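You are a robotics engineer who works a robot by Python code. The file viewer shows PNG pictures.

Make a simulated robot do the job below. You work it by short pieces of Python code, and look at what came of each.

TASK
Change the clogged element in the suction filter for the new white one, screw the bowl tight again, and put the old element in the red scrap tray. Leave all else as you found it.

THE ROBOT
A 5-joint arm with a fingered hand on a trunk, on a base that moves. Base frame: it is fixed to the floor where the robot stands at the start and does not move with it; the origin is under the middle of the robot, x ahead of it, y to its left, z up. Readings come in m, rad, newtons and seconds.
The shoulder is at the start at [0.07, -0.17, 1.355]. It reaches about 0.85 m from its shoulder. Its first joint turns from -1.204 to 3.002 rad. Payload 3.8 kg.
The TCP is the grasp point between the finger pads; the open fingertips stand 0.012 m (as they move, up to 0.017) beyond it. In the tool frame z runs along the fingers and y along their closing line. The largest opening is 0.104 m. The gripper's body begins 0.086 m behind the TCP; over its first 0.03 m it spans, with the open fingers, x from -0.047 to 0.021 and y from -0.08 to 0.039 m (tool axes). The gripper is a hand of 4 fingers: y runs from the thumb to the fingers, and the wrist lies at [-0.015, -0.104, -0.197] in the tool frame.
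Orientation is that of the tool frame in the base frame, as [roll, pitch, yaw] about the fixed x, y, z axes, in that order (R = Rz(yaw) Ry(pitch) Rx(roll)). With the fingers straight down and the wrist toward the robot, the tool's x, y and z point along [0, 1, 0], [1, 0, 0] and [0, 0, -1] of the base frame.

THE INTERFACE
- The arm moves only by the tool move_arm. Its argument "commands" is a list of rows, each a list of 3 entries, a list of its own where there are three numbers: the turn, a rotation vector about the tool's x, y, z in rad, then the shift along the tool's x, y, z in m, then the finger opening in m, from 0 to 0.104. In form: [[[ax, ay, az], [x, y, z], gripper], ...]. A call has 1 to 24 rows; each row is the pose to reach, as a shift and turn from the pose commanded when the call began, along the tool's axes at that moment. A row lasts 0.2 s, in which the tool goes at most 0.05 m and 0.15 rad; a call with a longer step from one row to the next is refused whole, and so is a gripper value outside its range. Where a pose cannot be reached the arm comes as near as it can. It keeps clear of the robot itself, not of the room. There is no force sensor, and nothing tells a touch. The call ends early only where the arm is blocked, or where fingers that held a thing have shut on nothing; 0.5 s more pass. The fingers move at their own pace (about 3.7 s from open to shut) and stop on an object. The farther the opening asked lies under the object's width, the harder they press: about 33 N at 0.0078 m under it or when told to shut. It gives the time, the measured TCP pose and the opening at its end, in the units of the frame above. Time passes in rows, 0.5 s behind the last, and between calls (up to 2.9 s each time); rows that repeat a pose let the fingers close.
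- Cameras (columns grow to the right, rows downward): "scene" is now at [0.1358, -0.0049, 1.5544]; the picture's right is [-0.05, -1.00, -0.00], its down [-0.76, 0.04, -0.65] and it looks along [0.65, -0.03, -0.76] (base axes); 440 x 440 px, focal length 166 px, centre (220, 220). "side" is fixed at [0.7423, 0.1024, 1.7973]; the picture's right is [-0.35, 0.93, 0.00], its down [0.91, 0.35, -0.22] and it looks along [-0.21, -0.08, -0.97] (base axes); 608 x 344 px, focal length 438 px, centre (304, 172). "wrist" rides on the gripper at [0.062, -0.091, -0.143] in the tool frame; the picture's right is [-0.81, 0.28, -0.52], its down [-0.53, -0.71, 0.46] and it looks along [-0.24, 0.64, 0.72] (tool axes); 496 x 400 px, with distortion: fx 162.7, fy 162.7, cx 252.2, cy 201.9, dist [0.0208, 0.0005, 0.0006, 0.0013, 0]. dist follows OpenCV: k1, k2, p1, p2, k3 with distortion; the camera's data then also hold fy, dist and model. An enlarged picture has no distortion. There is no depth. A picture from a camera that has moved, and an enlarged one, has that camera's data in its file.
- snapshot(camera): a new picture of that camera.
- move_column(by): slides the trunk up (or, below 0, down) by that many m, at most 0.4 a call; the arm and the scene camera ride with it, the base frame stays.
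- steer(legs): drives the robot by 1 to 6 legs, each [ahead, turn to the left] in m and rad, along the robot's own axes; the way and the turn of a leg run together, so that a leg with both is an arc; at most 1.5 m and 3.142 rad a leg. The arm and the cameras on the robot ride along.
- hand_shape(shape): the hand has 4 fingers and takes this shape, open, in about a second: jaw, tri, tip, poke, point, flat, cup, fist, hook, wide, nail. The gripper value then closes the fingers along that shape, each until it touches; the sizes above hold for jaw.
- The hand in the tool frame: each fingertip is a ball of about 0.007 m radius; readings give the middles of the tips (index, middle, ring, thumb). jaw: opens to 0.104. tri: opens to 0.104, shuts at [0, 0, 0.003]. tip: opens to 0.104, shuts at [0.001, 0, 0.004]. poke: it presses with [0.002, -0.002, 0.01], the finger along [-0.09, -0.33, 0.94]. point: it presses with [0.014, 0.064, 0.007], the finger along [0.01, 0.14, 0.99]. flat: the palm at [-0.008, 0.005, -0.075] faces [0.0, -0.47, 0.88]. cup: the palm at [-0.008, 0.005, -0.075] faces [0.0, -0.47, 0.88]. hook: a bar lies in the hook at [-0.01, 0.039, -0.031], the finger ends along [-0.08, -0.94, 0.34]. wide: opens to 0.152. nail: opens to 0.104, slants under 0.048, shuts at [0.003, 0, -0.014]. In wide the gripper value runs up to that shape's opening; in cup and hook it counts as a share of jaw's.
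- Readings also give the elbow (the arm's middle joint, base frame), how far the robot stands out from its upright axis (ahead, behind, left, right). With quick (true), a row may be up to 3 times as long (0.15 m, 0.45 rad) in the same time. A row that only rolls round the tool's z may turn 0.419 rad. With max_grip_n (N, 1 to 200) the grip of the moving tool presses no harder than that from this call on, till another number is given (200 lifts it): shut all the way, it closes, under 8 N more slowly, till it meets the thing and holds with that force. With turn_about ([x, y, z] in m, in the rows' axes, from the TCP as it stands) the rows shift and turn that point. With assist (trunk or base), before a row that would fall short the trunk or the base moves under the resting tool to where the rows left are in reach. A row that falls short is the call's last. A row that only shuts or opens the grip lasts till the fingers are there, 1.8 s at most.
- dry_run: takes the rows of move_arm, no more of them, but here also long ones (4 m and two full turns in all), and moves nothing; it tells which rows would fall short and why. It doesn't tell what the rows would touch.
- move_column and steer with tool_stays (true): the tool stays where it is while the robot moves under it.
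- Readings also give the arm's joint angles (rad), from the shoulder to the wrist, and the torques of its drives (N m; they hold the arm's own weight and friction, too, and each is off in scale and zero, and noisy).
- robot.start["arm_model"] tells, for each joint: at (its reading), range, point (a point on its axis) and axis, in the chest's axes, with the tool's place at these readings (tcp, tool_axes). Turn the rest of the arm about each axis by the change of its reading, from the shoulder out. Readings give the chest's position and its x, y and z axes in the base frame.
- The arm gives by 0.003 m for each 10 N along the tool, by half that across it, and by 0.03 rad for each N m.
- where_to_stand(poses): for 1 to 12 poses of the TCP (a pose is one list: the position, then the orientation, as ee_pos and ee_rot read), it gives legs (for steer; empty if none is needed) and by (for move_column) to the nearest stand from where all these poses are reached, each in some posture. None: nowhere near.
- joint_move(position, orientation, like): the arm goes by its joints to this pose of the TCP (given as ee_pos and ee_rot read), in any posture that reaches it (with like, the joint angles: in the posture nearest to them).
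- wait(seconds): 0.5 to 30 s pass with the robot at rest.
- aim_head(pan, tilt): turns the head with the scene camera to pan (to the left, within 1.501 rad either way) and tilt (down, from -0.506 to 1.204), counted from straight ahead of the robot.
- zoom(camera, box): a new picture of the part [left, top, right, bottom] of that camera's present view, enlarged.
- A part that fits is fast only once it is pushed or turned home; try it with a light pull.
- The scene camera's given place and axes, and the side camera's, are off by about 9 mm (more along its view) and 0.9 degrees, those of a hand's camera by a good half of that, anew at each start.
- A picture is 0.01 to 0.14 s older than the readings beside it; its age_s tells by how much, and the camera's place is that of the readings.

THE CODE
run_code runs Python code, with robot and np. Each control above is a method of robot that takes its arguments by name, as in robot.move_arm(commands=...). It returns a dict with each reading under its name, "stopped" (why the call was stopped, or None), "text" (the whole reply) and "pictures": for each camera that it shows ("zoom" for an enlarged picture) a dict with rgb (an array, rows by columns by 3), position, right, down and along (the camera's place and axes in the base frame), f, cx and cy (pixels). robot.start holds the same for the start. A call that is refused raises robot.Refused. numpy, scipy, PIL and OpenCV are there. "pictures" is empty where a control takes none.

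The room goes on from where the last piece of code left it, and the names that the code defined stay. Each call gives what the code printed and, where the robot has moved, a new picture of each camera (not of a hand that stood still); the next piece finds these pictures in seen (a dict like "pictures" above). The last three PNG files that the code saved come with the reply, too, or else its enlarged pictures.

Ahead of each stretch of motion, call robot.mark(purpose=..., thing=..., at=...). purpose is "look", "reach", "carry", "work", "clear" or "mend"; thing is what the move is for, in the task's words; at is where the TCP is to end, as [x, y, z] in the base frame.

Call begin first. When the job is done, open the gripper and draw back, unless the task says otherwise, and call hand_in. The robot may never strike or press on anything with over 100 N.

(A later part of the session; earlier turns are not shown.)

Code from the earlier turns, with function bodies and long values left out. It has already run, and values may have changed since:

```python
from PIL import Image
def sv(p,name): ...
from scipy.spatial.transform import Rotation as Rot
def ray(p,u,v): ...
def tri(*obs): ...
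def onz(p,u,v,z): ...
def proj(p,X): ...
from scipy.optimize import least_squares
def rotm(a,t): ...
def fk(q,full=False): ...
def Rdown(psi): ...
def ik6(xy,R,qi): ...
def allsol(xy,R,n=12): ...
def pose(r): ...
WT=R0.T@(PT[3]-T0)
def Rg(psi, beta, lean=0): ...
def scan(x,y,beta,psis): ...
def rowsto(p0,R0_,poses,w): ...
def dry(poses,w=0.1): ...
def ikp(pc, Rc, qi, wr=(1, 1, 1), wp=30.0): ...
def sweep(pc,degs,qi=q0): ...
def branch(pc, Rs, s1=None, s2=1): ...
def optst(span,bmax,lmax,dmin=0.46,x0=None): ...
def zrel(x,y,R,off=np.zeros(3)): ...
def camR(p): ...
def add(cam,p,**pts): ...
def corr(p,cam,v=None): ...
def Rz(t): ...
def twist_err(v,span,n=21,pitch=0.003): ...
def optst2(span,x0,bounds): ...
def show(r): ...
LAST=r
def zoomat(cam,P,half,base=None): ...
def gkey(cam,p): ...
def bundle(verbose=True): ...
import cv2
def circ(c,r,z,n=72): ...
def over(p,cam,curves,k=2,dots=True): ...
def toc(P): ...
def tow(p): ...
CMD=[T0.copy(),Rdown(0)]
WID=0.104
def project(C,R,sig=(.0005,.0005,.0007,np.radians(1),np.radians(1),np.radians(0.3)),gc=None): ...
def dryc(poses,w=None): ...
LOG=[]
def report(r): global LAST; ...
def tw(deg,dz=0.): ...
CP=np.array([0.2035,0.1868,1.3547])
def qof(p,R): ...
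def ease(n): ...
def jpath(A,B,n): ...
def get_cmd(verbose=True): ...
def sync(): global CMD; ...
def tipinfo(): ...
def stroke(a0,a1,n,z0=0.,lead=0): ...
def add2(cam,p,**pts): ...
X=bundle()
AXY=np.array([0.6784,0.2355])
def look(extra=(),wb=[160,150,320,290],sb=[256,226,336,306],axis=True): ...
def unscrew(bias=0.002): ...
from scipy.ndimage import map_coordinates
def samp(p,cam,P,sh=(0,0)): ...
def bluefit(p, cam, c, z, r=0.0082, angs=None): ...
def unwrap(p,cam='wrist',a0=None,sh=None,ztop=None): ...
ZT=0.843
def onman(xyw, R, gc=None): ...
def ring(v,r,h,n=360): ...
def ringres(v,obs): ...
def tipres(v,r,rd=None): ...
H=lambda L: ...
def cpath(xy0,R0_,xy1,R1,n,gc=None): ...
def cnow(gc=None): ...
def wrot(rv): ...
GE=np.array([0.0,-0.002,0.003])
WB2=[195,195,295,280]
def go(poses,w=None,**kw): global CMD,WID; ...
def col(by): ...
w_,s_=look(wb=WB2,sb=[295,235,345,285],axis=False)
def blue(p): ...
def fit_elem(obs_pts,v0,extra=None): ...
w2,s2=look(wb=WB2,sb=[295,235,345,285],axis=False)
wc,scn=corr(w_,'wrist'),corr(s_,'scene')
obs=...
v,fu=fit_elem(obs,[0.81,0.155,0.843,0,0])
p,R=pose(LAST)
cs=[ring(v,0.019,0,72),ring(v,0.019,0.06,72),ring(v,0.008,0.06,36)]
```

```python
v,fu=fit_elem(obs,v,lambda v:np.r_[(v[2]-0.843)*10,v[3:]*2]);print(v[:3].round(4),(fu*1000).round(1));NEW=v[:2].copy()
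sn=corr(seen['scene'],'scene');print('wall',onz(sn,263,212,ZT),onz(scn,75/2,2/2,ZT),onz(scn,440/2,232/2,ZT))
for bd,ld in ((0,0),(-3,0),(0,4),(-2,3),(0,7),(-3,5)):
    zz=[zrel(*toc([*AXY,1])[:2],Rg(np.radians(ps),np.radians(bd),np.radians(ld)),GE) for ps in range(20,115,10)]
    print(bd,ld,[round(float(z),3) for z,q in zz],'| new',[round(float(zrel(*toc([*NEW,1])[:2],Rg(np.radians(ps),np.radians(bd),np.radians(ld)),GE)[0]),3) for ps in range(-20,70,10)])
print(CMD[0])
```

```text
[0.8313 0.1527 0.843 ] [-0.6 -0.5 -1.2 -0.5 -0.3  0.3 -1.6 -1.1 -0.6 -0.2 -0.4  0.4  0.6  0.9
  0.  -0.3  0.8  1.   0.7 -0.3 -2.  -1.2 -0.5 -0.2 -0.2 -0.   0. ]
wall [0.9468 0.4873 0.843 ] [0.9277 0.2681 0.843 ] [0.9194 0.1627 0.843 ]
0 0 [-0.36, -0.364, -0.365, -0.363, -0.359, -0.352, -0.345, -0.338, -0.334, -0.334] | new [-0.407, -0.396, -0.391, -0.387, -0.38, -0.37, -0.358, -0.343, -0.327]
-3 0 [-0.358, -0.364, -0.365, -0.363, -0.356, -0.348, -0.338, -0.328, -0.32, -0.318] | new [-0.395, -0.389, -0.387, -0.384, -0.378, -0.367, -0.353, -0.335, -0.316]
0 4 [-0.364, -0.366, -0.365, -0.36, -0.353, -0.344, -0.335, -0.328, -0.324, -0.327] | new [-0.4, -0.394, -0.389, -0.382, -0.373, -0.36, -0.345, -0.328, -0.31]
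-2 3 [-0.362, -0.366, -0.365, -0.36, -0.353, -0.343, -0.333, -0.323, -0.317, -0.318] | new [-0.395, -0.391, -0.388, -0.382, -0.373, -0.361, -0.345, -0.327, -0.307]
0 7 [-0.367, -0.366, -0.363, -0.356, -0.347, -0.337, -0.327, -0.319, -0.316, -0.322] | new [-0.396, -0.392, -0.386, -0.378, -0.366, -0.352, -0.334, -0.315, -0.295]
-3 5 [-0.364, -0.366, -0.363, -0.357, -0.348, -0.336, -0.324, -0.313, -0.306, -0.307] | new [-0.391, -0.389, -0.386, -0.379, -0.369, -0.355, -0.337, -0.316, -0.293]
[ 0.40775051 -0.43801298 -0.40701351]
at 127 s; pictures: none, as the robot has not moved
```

```python
robot.mark(purpose='mend',thing='new white element',at=[*NEW.round(4).tolist(),0.8875])
sync()
LE=np.radians(5)
def RgE(ps): return Rg(np.radians(ps),0,LE)
path=cpath(cnow(GE)[:2],CMD[1],NEW,RgE(14),8,GE)
for p,R in path: print(tow(p+R@GE).round(4),qof(p,R).round(2))
t=dryc(path);print(t)
if t.startswith('every'):
    r=go(path,0.085)
    r=col(0.9175-cnow(GE)[2]);print(r['fingertips'])
    w_,s_=look(extra=[circ(NEW,0.019,0.903),circ(NEW,0.019,0.843)],wb=[175,165,315,295],sb=[290,230,350,290],axis=False)
```

```text
cmd - mine mm [ 0.4 -0.2  0.3] deg [-0.  0. -0.] | meas - cmd [-0.5  0.8 -0.4] fit 0.0008
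[0.8021 0.14   0.9177] [-0.88  1.72  1.77 -0.05  1.55]
[0.8059 0.1417 0.9212] [-0.88  1.74  1.75 -0.02  1.58]
[0.8104 0.1437 0.9256] [-0.88  1.76  1.73  0.01  1.61]
[0.8153 0.1458 0.9305] [-0.88  1.79  1.71  0.04  1.64]
[0.8203 0.1479 0.9357] [-0.88  1.81  1.69  0.08  1.66]
[0.8248 0.1499 0.9408] [-0.89  1.83  1.66  0.11  1.69]
[0.8286 0.1516 0.9452] [-0.89  1.85  1.64  0.14  1.71]
[0.8313 0.1527 0.9485] [-0.89  1.86  1.63  0.16  1.73]
every row is in reach
stop None t 128.7 C [0.8329 0.1563 0.9479] w 0.0846 chest [0.2038, 0.1877, 1.3247] vs [0.2035 0.1868 1.3256]
  err mm [ 1.6  1.  -0.6] deg [-0.06 -0.29  0.12] q [-0.885, 1.864, 1.635, 0.157, 1.723] tq [8.39, 10.07, -2.35, -0.14, -0.05]
stop None t 129.7 C [0.8314 0.1545 0.9196] w 0.0846 chest [0.2031, 0.1865, 1.2954] vs [0.2035 0.1868 1.2946]
  err mm [-0.6  0.8  2.1] deg [-0.36 -0.05  0.03] q [-0.887, 1.864, 1.637, 0.154, 1.723] tq [7.36, 10.68, -2.37, -0.13, -0.06]
[[0.0077, 0.0483, 0.003], [-0.0093, 0.0503, 0.0046], [-0.0248, -0.007, -0.0545], [-0.0005, -0.0511, 0.0031]]
at 130 s; pictures: scene, wrist, side, o1.png, o2.png
```

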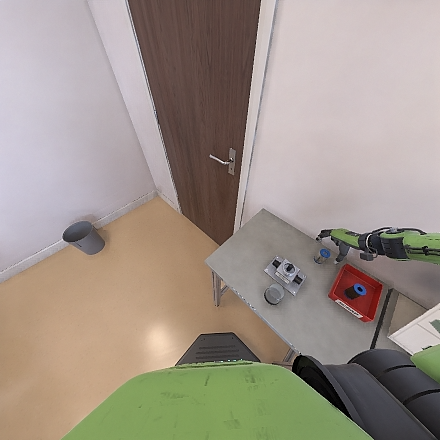

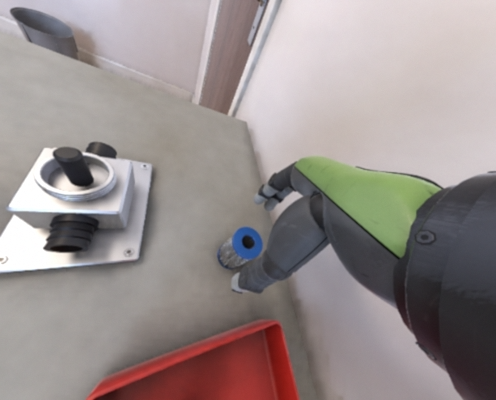

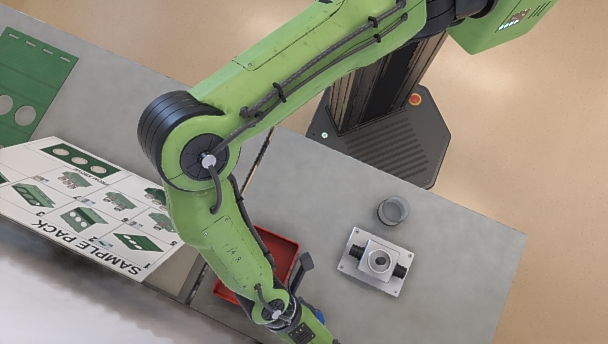

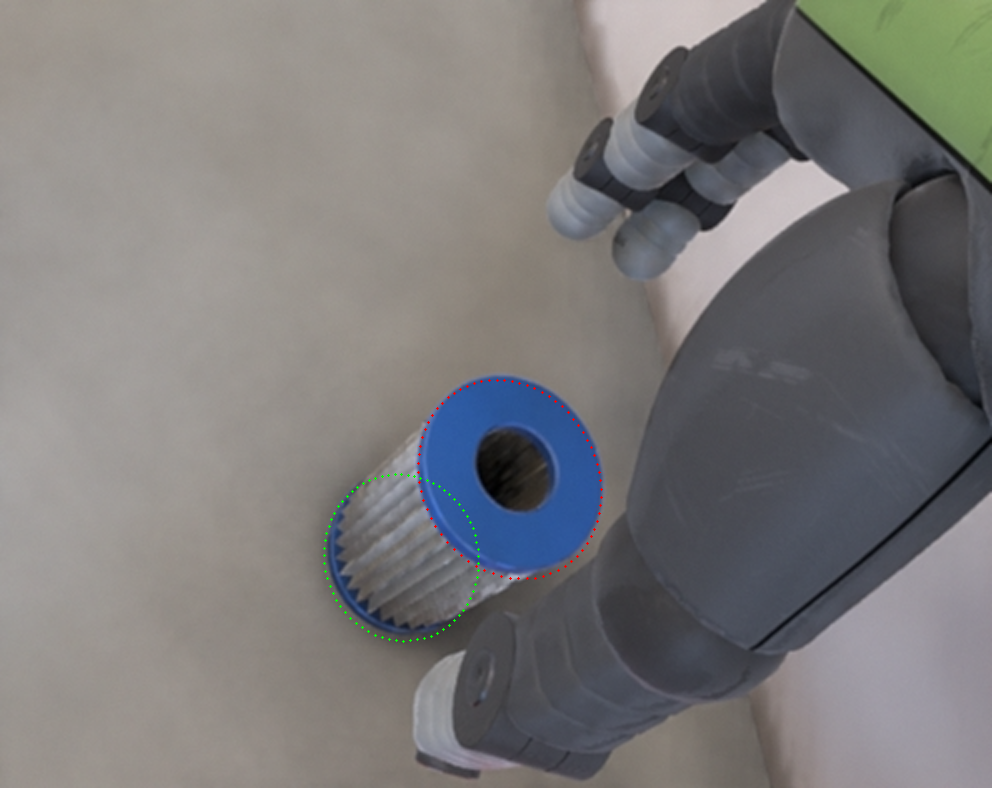

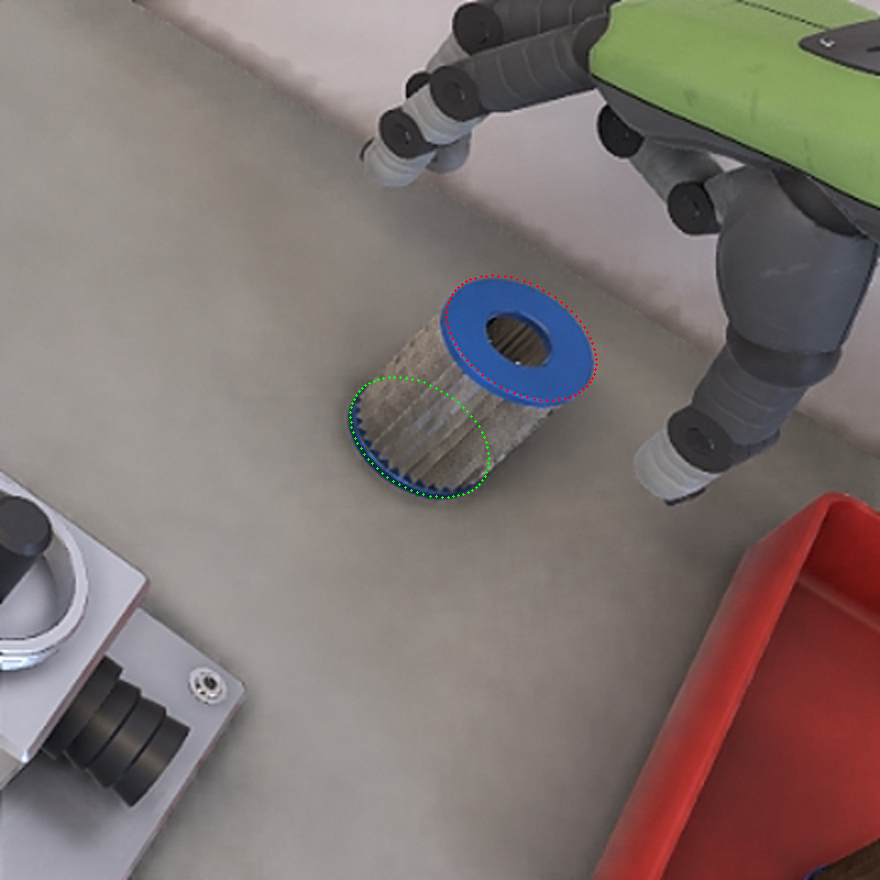

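```python
r=col(-0.0335)
w_,s_=look(extra=[circ(NEW,0.019,0.903),circ(NEW,0.019,0.843)],wb=WB2,sb=[290,225,350,285],axis=False);n_open=w_
```

```text
stop None t 130.8 C [0.8326 0.1557 0.8848] w 0.0846 chest [0.2024, 0.1871, 1.2623] vs [0.2035 0.1868 1.2611]
  err mm [1.1 0.9 0.8] deg [-0.28 -0.11  0.03] q [-0.885, 1.866, 1.634, 0.159, 1.723] tq [7.78, 10.12, -2.37, -0.14, -0.04]
at 131 s; pictures: scene, wrist, side, o1.png, o2.png
```

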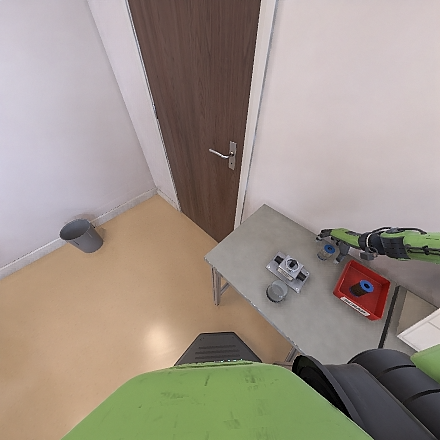

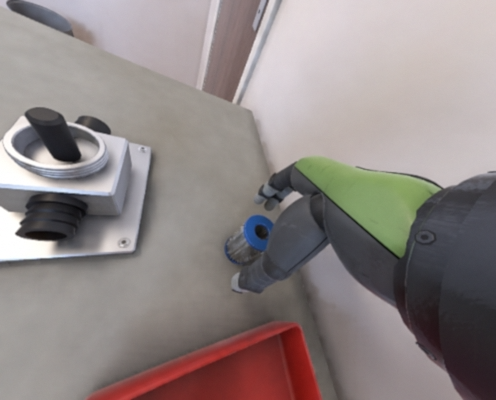

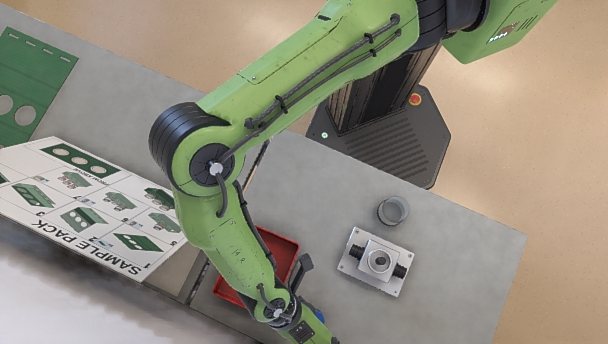

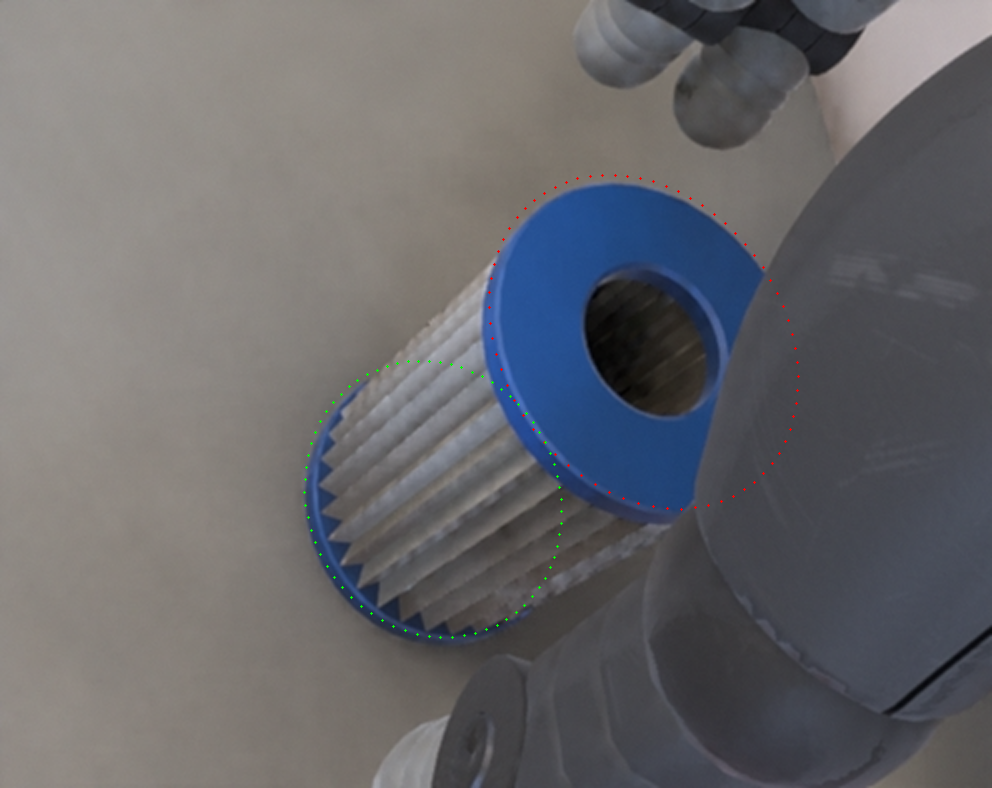

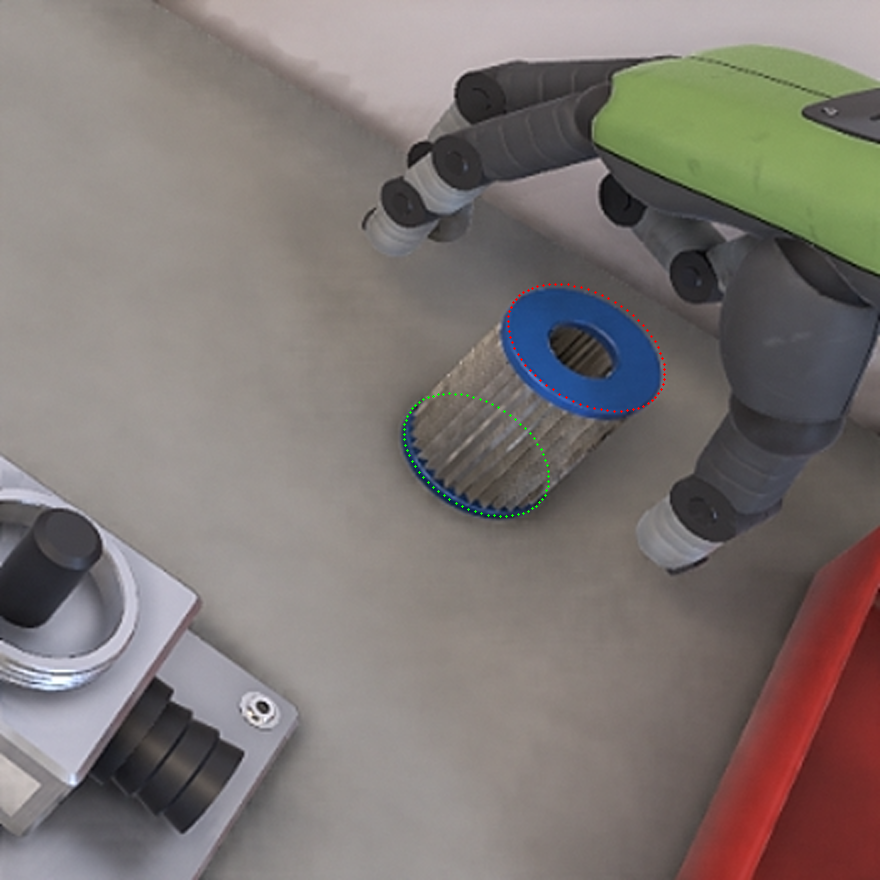

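```python
robot.mark(purpose='reach',thing='new white element',at=[*NEW.round(4).tolist(),0.8875])
sync()
r=go([tuple(CMD)]*3,[0.05,0.04,0.02],max_grip_n=22);print(r['fingertips']);RNEW=r
w_,s_=look(extra=[circ(NEW,0.019,0.903),circ(NEW,0.019,0.843)],wb=WB2,sb=[290,225,350,285],axis=False);n_shut=w_
```

```text
cmd - mine mm [-0.4  0.8  0. ] deg [-0.01  0.02  0.  ] | meas - cmd [1.5 0.1 0.8] fit 0.0014
stop None t 133.1 C [0.8326 0.1554 0.8843] w 0.0326 chest [0.2028, 0.187, 1.2623] vs [0.2035 0.1868 1.2611]
  err mm [ 1.3 -0.1  0.3] deg [-0.18 -0.28 -0.05] q [-0.885, 1.864, 1.634, 0.157, 1.723] tq [8.3, 10.39, -2.56, -0.02, -0.02]
[[0.0096, 0.0241, 0.0044], [-0.0091, 0.0243, 0.0022], [-0.0252, -0.0068, -0.0616], [0.0008, -0.021, 0.0013]]
at 133 s; pictures: scene, wrist, side, o1.png, o2.png
```

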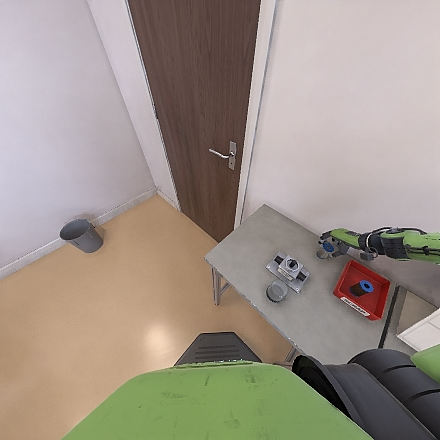

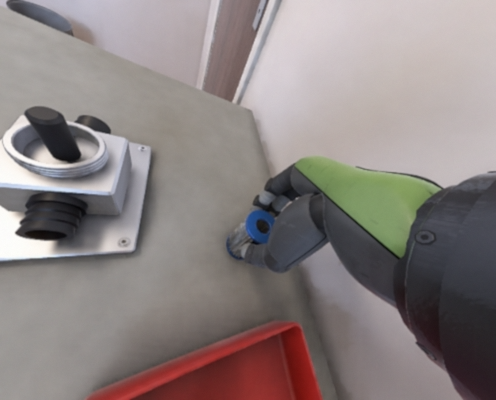

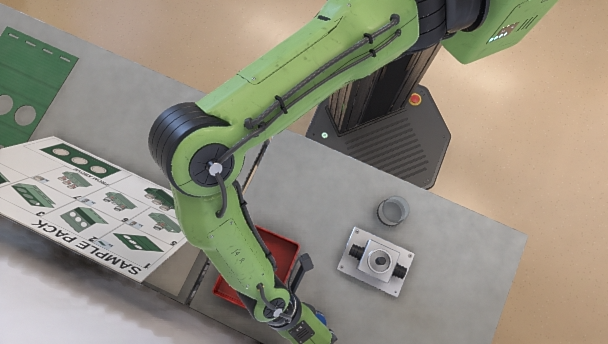

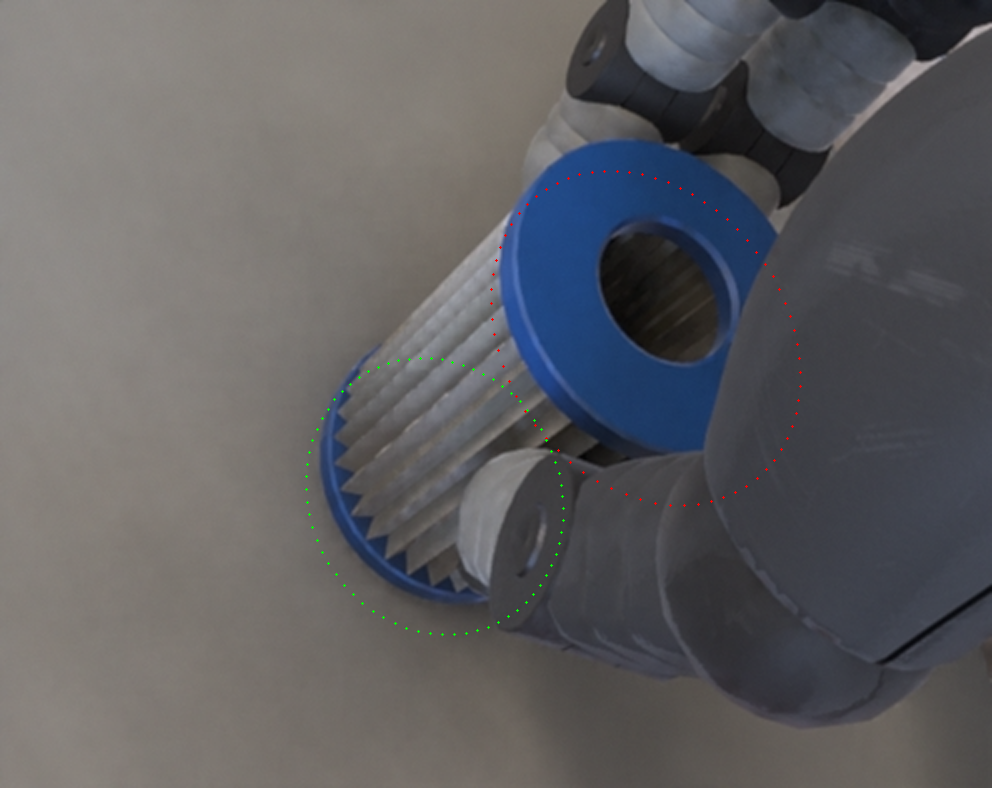

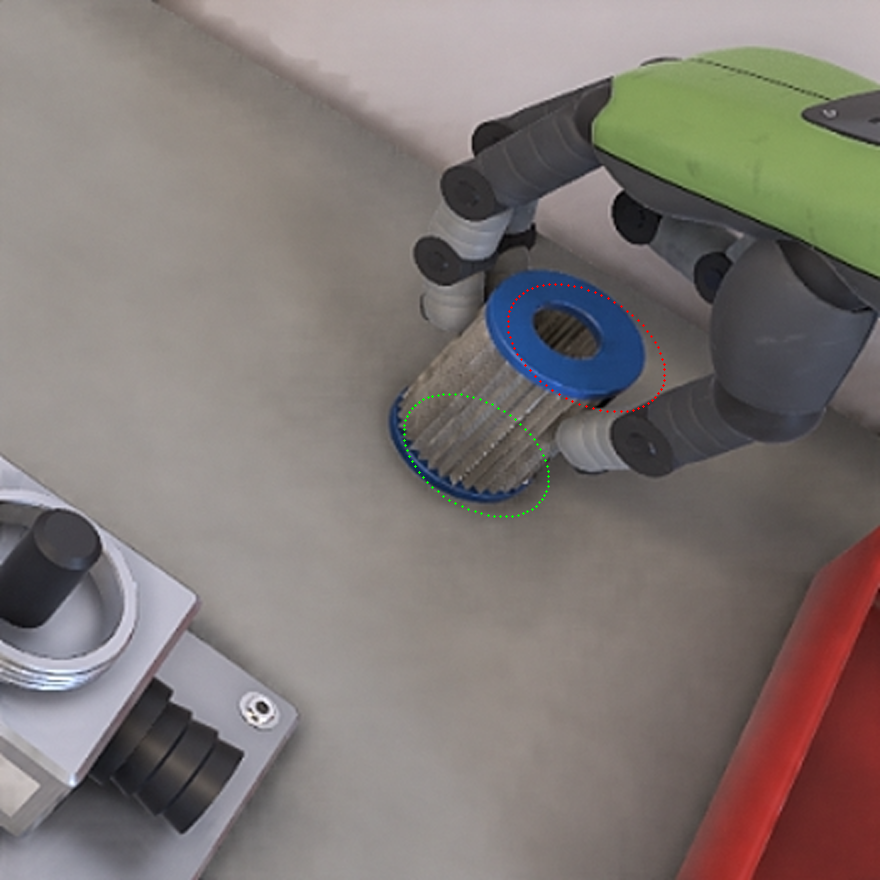

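```python
r=robot.wait(seconds=0.5);report(r);print(r['fingertips'])
assert 0.022<r['width']<0.030
robot.mark(purpose='carry',thing='new white element',at=[*AXY.tolist(),0.9355])
path=cpath(cnow(GE)[:2],CMD[1],AXY,RgE(98),14,GE)
lift=0.9325+0.0415-tow(path[-1][0]+path[-1][1]@GE)[2];print('lift',lift)
for p,R in path: 
    c=tow(p+R@GE)+[0,0,lift-0.0415];print(c.round(4),round(np.hypot(*(c[:2]-AXY)),3),tow(p+R@WT).round(3),qof(p,R).round(2))
print(dryc(path))
```

```text
stop None t 133.6 C [0.8327 0.1554 0.8843] w 0.0331 chest [0.2028, 0.187, 1.2623] vs [0.2035 0.1868 1.2611]
  err mm [ 1.4 -0.2  0.3] deg [-0.18 -0.28 -0.05] q [-0.885, 1.864, 1.634, 0.157, 1.723] tq [7.91, 10.26, -2.59, -0.04, -0.01]
[[0.0096, 0.0241, 0.0044], [-0.0085, 0.0235, 0.0025], [-0.0248, -0.0055, -0.0646], [0.0008, -0.021, 0.0013]]
Traceback (most recent call last):
  File "code63", line 3, in <module>
    assert 0.022<r['width']<0.030
           ^^^^^^^^^^^^^^^^^^^^^^
AssertionError
at 134 s; pictures: scene, wrist, side
```

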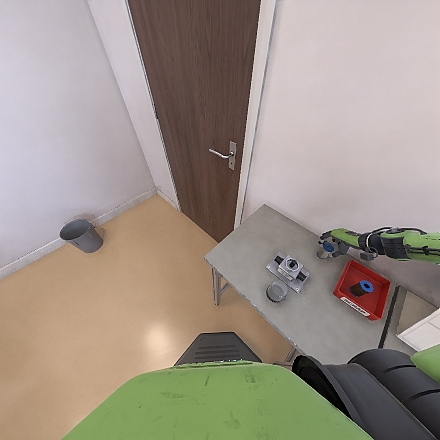

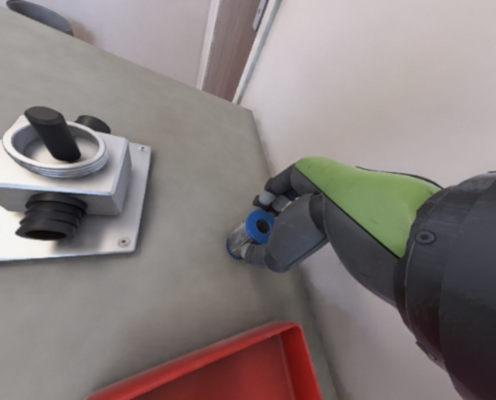

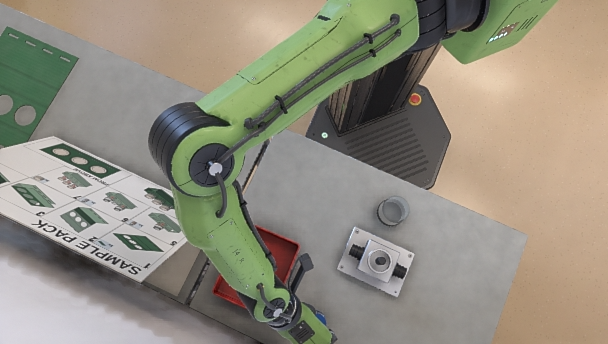

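```python
GN=np.array([0.0005,0.002,0.003])
def carry_path(n=14):
    c0=cnow(GN)[:2];out=[]
    for s in ease(n):
        out.append(onman(c0*(1-s)+AXY*s,RgE(14+84*min(1,s*1.15)),GN))
    return out
path=carry_path(15)
lift=0.9345+0.0415-tow(path[-1][0]+path[-1][1]@GN)[2];print('lift',lift)
for p,R in path: 
    c=tow(p+R@GN)+[0,0,lift-0.0415];print(c.round(4),round(np.hypot(*(c[:2]-AXY)),3),tow(p+R@WT).round(3),qof(p,R).round(2))
print(dryc(path))
```

```text
lift 0.038761655839756104
[0.8261 0.1597 0.8824] 0.166 [0.802 0.051 1.083] [-0.88  1.87  1.63  0.2   1.68]
[0.8182 0.1638 0.8846] 0.157 [0.804 0.053 1.085] [-0.89  1.88  1.63  0.26  1.62]
[0.8088 0.1686 0.8877] 0.147 [0.806 0.057 1.089] [-0.89  1.9   1.63  0.32  1.55]
[0.7982 0.174  0.8916] 0.135 [0.808 0.063 1.092] [-0.89  1.92  1.63  0.39  1.48]
[0.7867 0.18   0.8963] 0.122 [0.811 0.071 1.097] [-0.9   1.95  1.63  0.46  1.41]
[0.7744 0.1863 0.9015] 0.108 [0.813 0.082 1.102] [-0.91  1.99  1.63  0.53  1.33]
[0.7617 0.1928 0.9071] 0.094 [0.814 0.094 1.108] [-0.92  2.04  1.64  0.6   1.25]
[0.7489 0.1993 0.9126] 0.079 [0.815 0.109 1.113] [-0.93  2.09  1.65  0.66  1.17]
[0.7362 0.2058 0.9176] 0.065 [0.814 0.126 1.119] [-0.94  2.15  1.66  0.71  1.1 ]
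[0.724  0.2121 0.922 ] 0.051 [0.811 0.143 1.123] [-0.95  2.21  1.67  0.76  1.02]
[0.7124 0.2181 0.9255] 0.038 [0.808 0.161 1.126] [-0.96  2.27  1.68  0.79  0.95]
[0.7018 0.2235 0.928 ] 0.026 [0.803 0.178 1.129] [-0.98  2.32  1.7   0.82  0.89]
[0.6924 0.2283 0.93  ] 0.016 [0.796 0.186 1.131] [-0.97  2.35  1.73  0.81  0.87]
[0.6845 0.2324 0.9323] 0.007 [0.788 0.19  1.133] [-0.96  2.35  1.76  0.78  0.88]
[0.6784 0.2355 0.9345] 0.0 [0.782 0.193 1.135] [-0.95  2.36  1.79  0.77  0.89]
every row is in reach
at 134 s; pictures: scene, wrist, side
```

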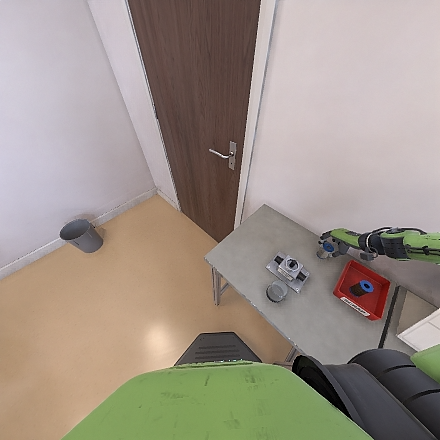

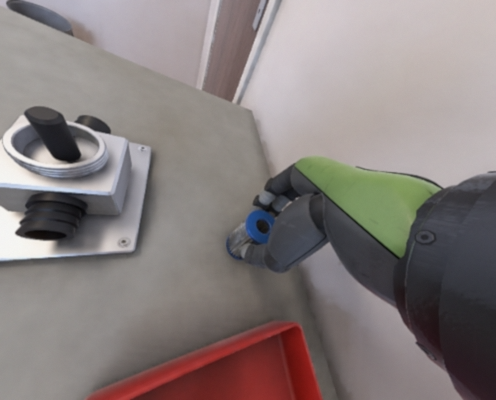

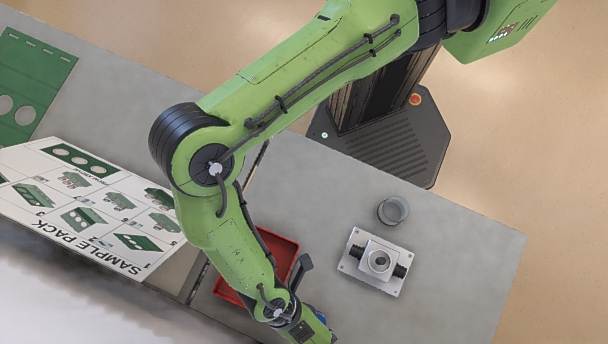

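```python
robot.mark(purpose='carry',thing='new white element',at=[*AXY.tolist(),0.9355])
def carry_path(n=15):
    c0=cnow(GN)[:2];cm=np.array([0.74,0.232]);out=[]
    for s in ease(n):
        out.append(onman(c0*(1-s)**2+2*s*(1-s)*cm+AXY*s*s,RgE(14+84*s),GN))
    return out
path=carry_path();lift=0.038;ok=True
for p,R in path: 
    c=tow(p+R@GN)+[0,0,lift-0.0415];dd=np.hypot(*(c[:2]-AXY));print(c.round(4),round(dd,3),tow(p+R@WT).round(3))
    if dd<0.035 and c[2]<0.932: ok=False
t=dryc(path);print(t,ok)
if ok and t.startswith('every'):
    r=col(lift);sync();print(r['fingertips'])
    n_up=robot.zoom(camera='wrist',box=WB2)['pictures']['zoom']
    dif=np.abs(blue(n_up)-blue(n_shut))[60:310,150:400].mean();print('in-hand change',dif)
    assert dif<0.06
    r=go(carry_path());print(r['fingertips'])
    w_,s_=look(extra=[circ(AXY,0.019,0.9337),circ(AXY,0.019,0.9937),circ(AXY,0.0075,0.891)],wb=[185,195,295,290],sb=[268,238,316,286],axis=False)
```

```text
[0.825  0.1625 0.882 ] 0.164 [0.8   0.054 1.084]
[0.8157 0.1697 0.8847] 0.152 [0.799 0.06  1.086]
[0.8049 0.1779 0.8882] 0.139 [0.798 0.067 1.09 ]
[0.793  0.1864 0.8925] 0.125 [0.797 0.075 1.094]
[0.7803 0.195  0.8977] 0.11 [0.797 0.085 1.099]
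[0.7672 0.2031 0.9035] 0.095 [0.797 0.096 1.105]
[0.7541 0.2106 0.9097] 0.08 [0.796 0.108 1.111]
[0.7413 0.2172 0.9159] 0.066 [0.796 0.12  1.118]
[0.7291 0.2227 0.9218] 0.052 [0.795 0.133 1.123]
[0.7176 0.2271 0.9269] 0.04 [0.793 0.145 1.129]
[0.7071 0.2304 0.9309] 0.029 [0.791 0.158 1.133]
[0.6978 0.2328 0.9335] 0.02 [0.789 0.169 1.135]
[0.6899 0.2343 0.9346] 0.012 [0.786 0.179 1.136]
[0.6833 0.2351 0.9346] 0.005 [0.784 0.187 1.136]
[0.6784 0.2355 0.9337] 0.0 [0.782 0.193 1.135]
every row is in reach False
at 134 s; pictures: scene, wrist, side
```

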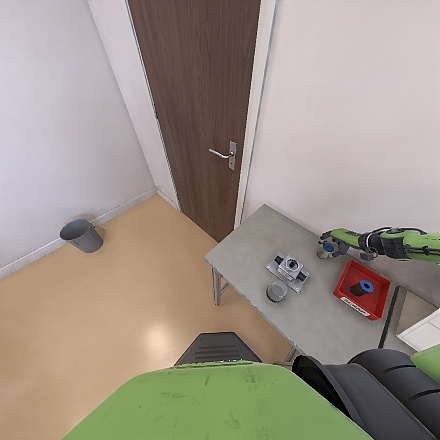

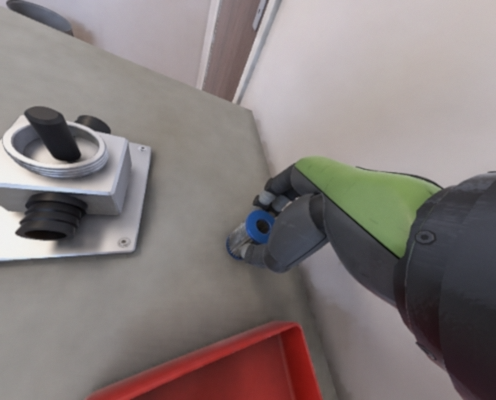

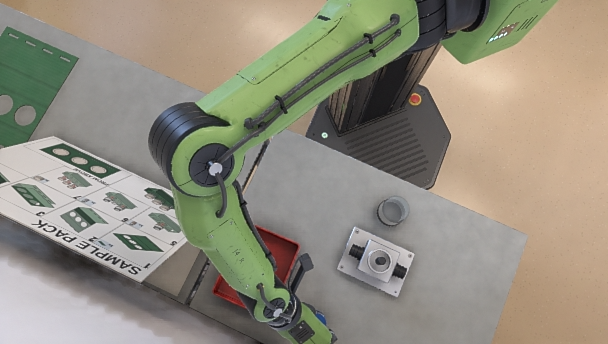

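```python
def carry_path(n=15):
    c0=cnow(GN)[:2];cm=np.array([0.745,0.245]);out=[]
    for s in ease(n):
        out.append(onman(c0*(1-s)**2+2*s*(1-s)*cm+AXY*s*s,RgE(14+84*s),GN))
    return out
path=carry_path();lift=0.038;ok=True
for p,R in path[7:]: 
    c=tow(p+R@GN)+[0,0,lift-0.0415];dd=np.hypot(*(c[:2]-AXY));print(c.round(4),round(dd,3),tow(p+R@WT).round(3))
    if dd<0.035 and c[2]<0.932: ok=False
t=dryc(path);print(t,ok)
if ok and t.startswith('every'):
    r=col(lift);sync();print(r['fingertips'])
    n_up=robot.zoom(camera='wrist',box=WB2)['pictures']['zoom']
    dif=np.abs(blue(n_up)-blue(n_shut))[60:310,150:400].mean();print('in-hand change',dif)
    assert dif<0.06
    r=go(carry_path());print(r['fingertips'])
    w_,s_=look(extra=[circ(AXY,0.019,0.9337),circ(AXY,0.019,0.9937),circ(AXY,0.0075,0.891)],wb=[185,195,295,290],sb=[268,238,316,286],axis=False)
```

```text
[0.7438 0.2236 0.9247] 0.066 [0.798 0.126 1.126]
[0.7314 0.2288 0.9307] 0.053 [0.797 0.139 1.132]
[0.7197 0.2325 0.9355] 0.041 [0.795 0.151 1.137]
[0.7089 0.2349 0.9385] 0.03 [0.793 0.162 1.14 ]
[0.6991 0.2361 0.9395] 0.021 [0.79  0.172 1.141]
[0.6907 0.2364 0.9386] 0.012 [0.787 0.181 1.14 ]
[0.6837 0.2361 0.9364] 0.005 [0.784 0.188 1.138]
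[0.6784 0.2355 0.9337] 0.0 [0.782 0.193 1.135]
every row is in reach True
stop None t 134.7 C [0.8332 0.1544 0.9222] w 0.0331 chest [0.2025, 0.1862, 1.2993] vs [0.2035 0.1868 1.2991]
  err mm [ 1.1 -1.3  0.2] deg [-0.19 -0.22 -0.04] q [-0.887, 1.864, 1.634, 0.157, 1.721] tq [8.32, 11.1, -2.89, 0.07, 0.05]
cmd - mine mm [-0.1 -0.5 -0.2] deg [-0.01 -0.   -0.  ] | meas - cmd [ 1.2 -0.7  0.4] fit 0.0009
[[0.0096, 0.0241, 0.0044], [-0.0085, 0.0235, 0.0025], [-0.0248, -0.0055, -0.0646], [0.0008, -0.021, 0.0013]]
in-hand change 0.0151540665
stop None t 138.0 C [0.6805 0.2358 0.9748] w 0.0326 chest [0.2028, 0.187, 1.3007] vs [0.2035 0.1868 1.2991]
  err mm [ 1.   0.7 -0.4] deg [-0.21  0.01 -0.17] q [-0.946, 2.36, 1.787, 0.761, 0.897] tq [11.58, 6.85, -2.72, 0.47, -0.04]
[[0.0081, 0.0236, 0.0041], [-0.0074, 0.023, 0.0029], [-0.0246, -0.0041, -0.0653], [0.0002, -0.0216, 0.0016]]
at 138 s; pictures: scene, wrist, side, o1.png, o2.png
```

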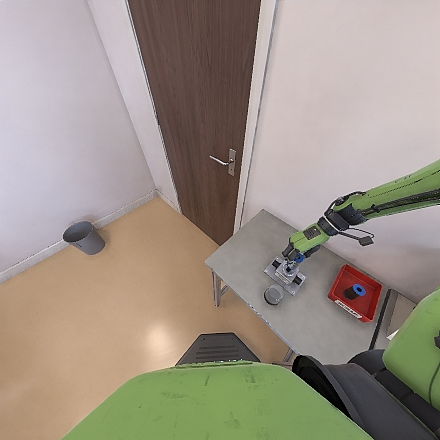

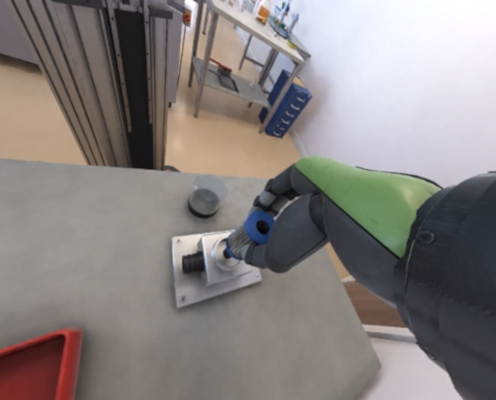

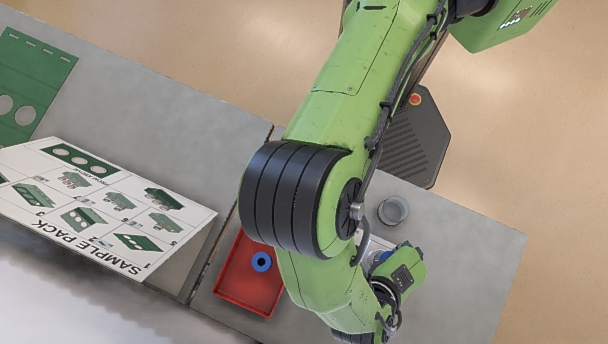

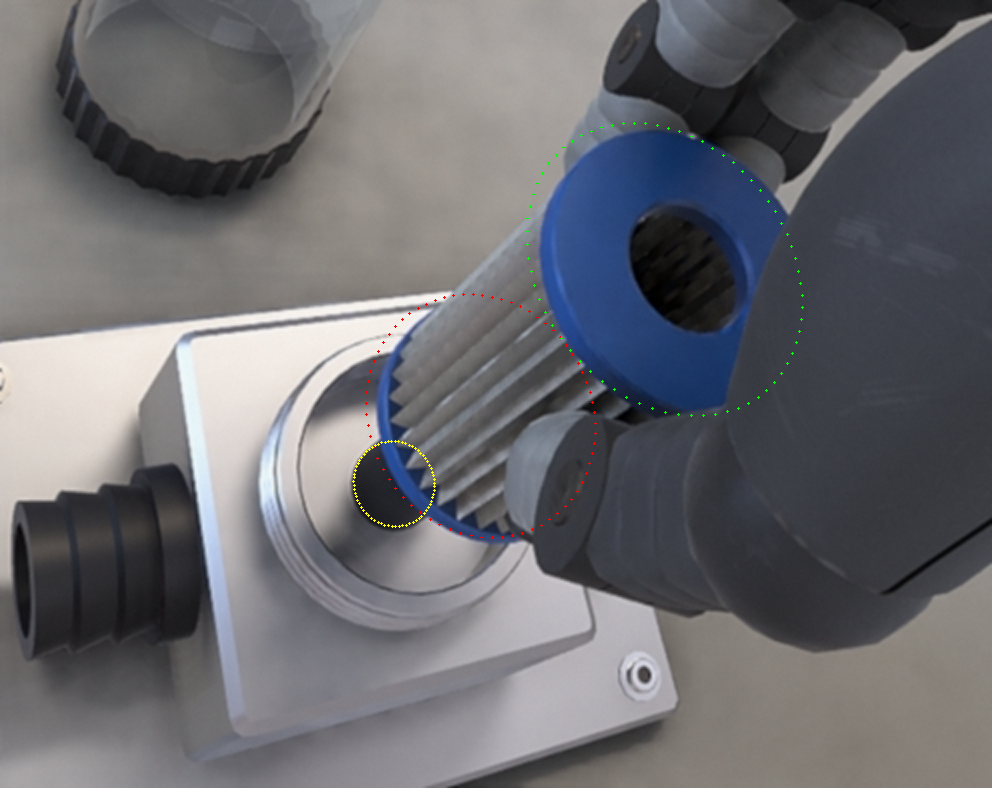

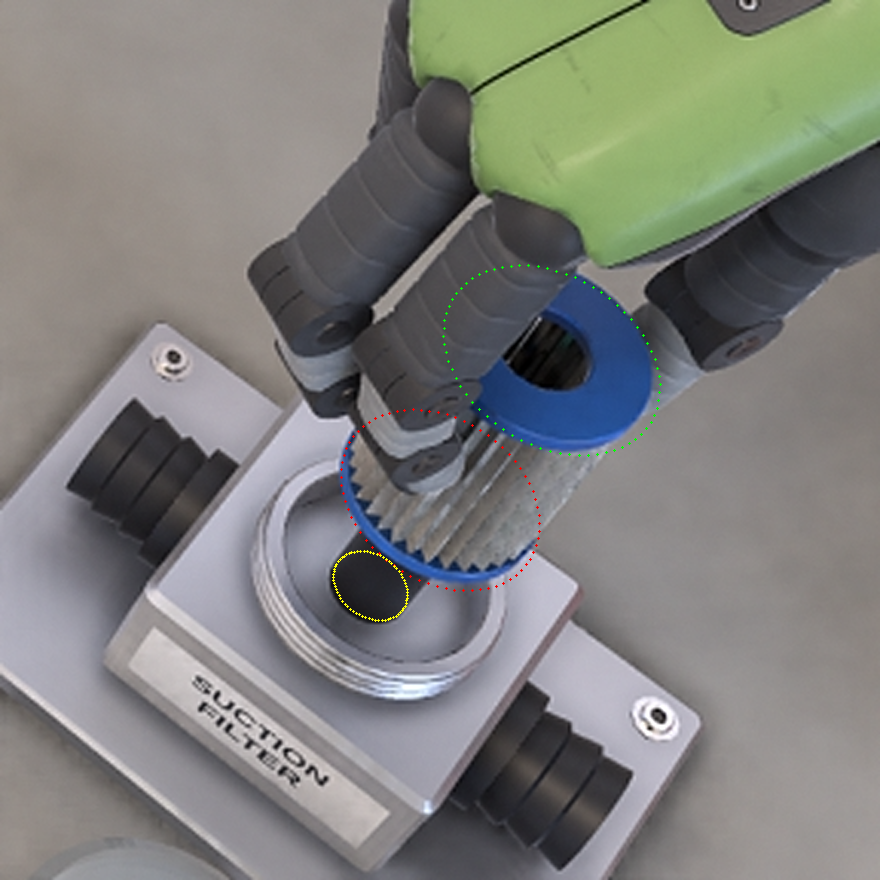

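```python
def edgepts(p,cam,v,r,h,angs,img,sign,win=0.003,minc=0.25):
    # refine ring points radially at the strongest step of img (sign +1: rises outward)
    pc=corr(p,cam);Rr=Rot.from_rotvec([v[3],v[4],0]).as_matrix();out=[]
    for a_ in np.radians(angs):
        rr=np.linspace(r-win,r+win,61);P=np.c_[rr*np.cos(a_),rr*np.sin(a_),np.full(61,h)]@Rr.T+v[:3];uv=proj(pc,P)
        g=map_coordinates(img,[uv[:,1]-.5,uv[:,0]-.5],order=1);dg=sign*(g[8:]-g[:-8]);j=int(np.argmax(dg))
        if dg[j]>minc and 0<j<len(dg)-1: out.append(tuple(uv[j+4]))
    return out
def blue2(p):
    im=cv2.GaussianBlur(np.asarray(p['rgb']).astype(np.float32),(0,0),0.8);return np.clip((im[...,2]-im[...,0])/60,0,1)
def fit_el(pics,v0,bottom=True):
    v=np.array(v0,float)
    for it,win in enumerate((0.0035,0.002,0.0015)):
        obs=[]
        for p,cam in pics:
            pc=corr(p,cam);dv=pc['position'][:2]-v[:2];a0=np.degrees(np.arctan2(dv[1],dv[0]));bl=blue2(p)
            if bottom: obs.append((pc,0.019,0,edgepts(p,cam,v,0.019,0,a0+np.arange(-70,71,7),bl,-1,win)))
            obs.append((pc,0.019,0.06,edgepts(p,cam,v,0.019,0.06,a0+180+np.arange(-85,86,7),bl,-1,win)))
            obs.append((pc,0.0083,0.06,edgepts(p,cam,v,0.0083,0.06,a0+np.arange(-70,71,10),bl,1,win)))
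        s=least_squares(lambda x:np.r_[ringres(x,obs),(x[3:]*0.1 if not bottom else [])],v,x_scale=[.001]*3+[.02]*2,loss='cauchy',f_scale=0.0003);v=s.x
    print('n',[len(o[3]) for o in obs],'med res',np.median(np.abs(s.fun)).round(5),[np.median(ringres(v,[o])).round(5) for o in obs if o[3]])
    return v
ve=fit_el([(w_,'wrist'),(s_,'scene')],[0.6795,0.2372,0.9337,0,0]);print(ve[:3].round(4),np.degrees(ve[3:]).round(2))
wc,scn=corr(w_,'wrist'),corr(s_,'scene')
obs=[(wc,0.0215,0,H([(299,467),(312,403),(360,361),(318,530),(365,577),(425,594),(475,580)])),(scn,0.0215,0,H([(285,540),(305,493),(298,592),(345,643),(410,664),(465,648),(490,600)]))]
vn,fu=fit_elem(obs,[*AXY,0.901,0,0],lambda v:v[3:]*2);print('neck',vn[:3].round(4),(fu*1000).round(1))
print('screw px',proj(wc,X['sFL'])*2,proj(scn,X['sFR'])*2,proj(scn,X['sFL'])*2)
cs=[ring(ve,0.019,0,72),ring(ve,0.019,0.06,72),ring(ve,0.0083,0.06,36),ring(vn,0.0215,0,72)]
Image.fromarray(over(w_,'wrist',cs)).save('o1.png');Image.fromarray(over(s_,'scene',cs)).save('o2.png')
get_cmd()
```

```text
n [19, 12, 15, 21, 14, 10] med res 0.00018 [np.float64(-5e-05), np.float64(-0.0001), np.float64(-0.00013), np.float64(0.00014), np.float64(0.00022), np.float64(0.00027)]
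[0.6792 0.2362 0.9336] [-1.45  0.39]
neck [0.6783 0.2359 0.9033] [-0.5 -0.3 -1.2 -0.5 -0.5 -0.1 -0.2 -0.9 -1.7 -0.2  0.5  0.4 -0.1 -0.9
  0.  -0. ]
screw px [643.48336602 673.02202565] [659.350614   715.10374945] [172.11185239 358.30087237]
cmd - mine mm [ 0.4  0.5 -0.1] deg [ 0. -0.  0.] | meas - cmd [ 0.6  0.2 -0.3] fit 0.0008
at 138 s; pictures: scene, wrist, side, o1.png, o2.png
```

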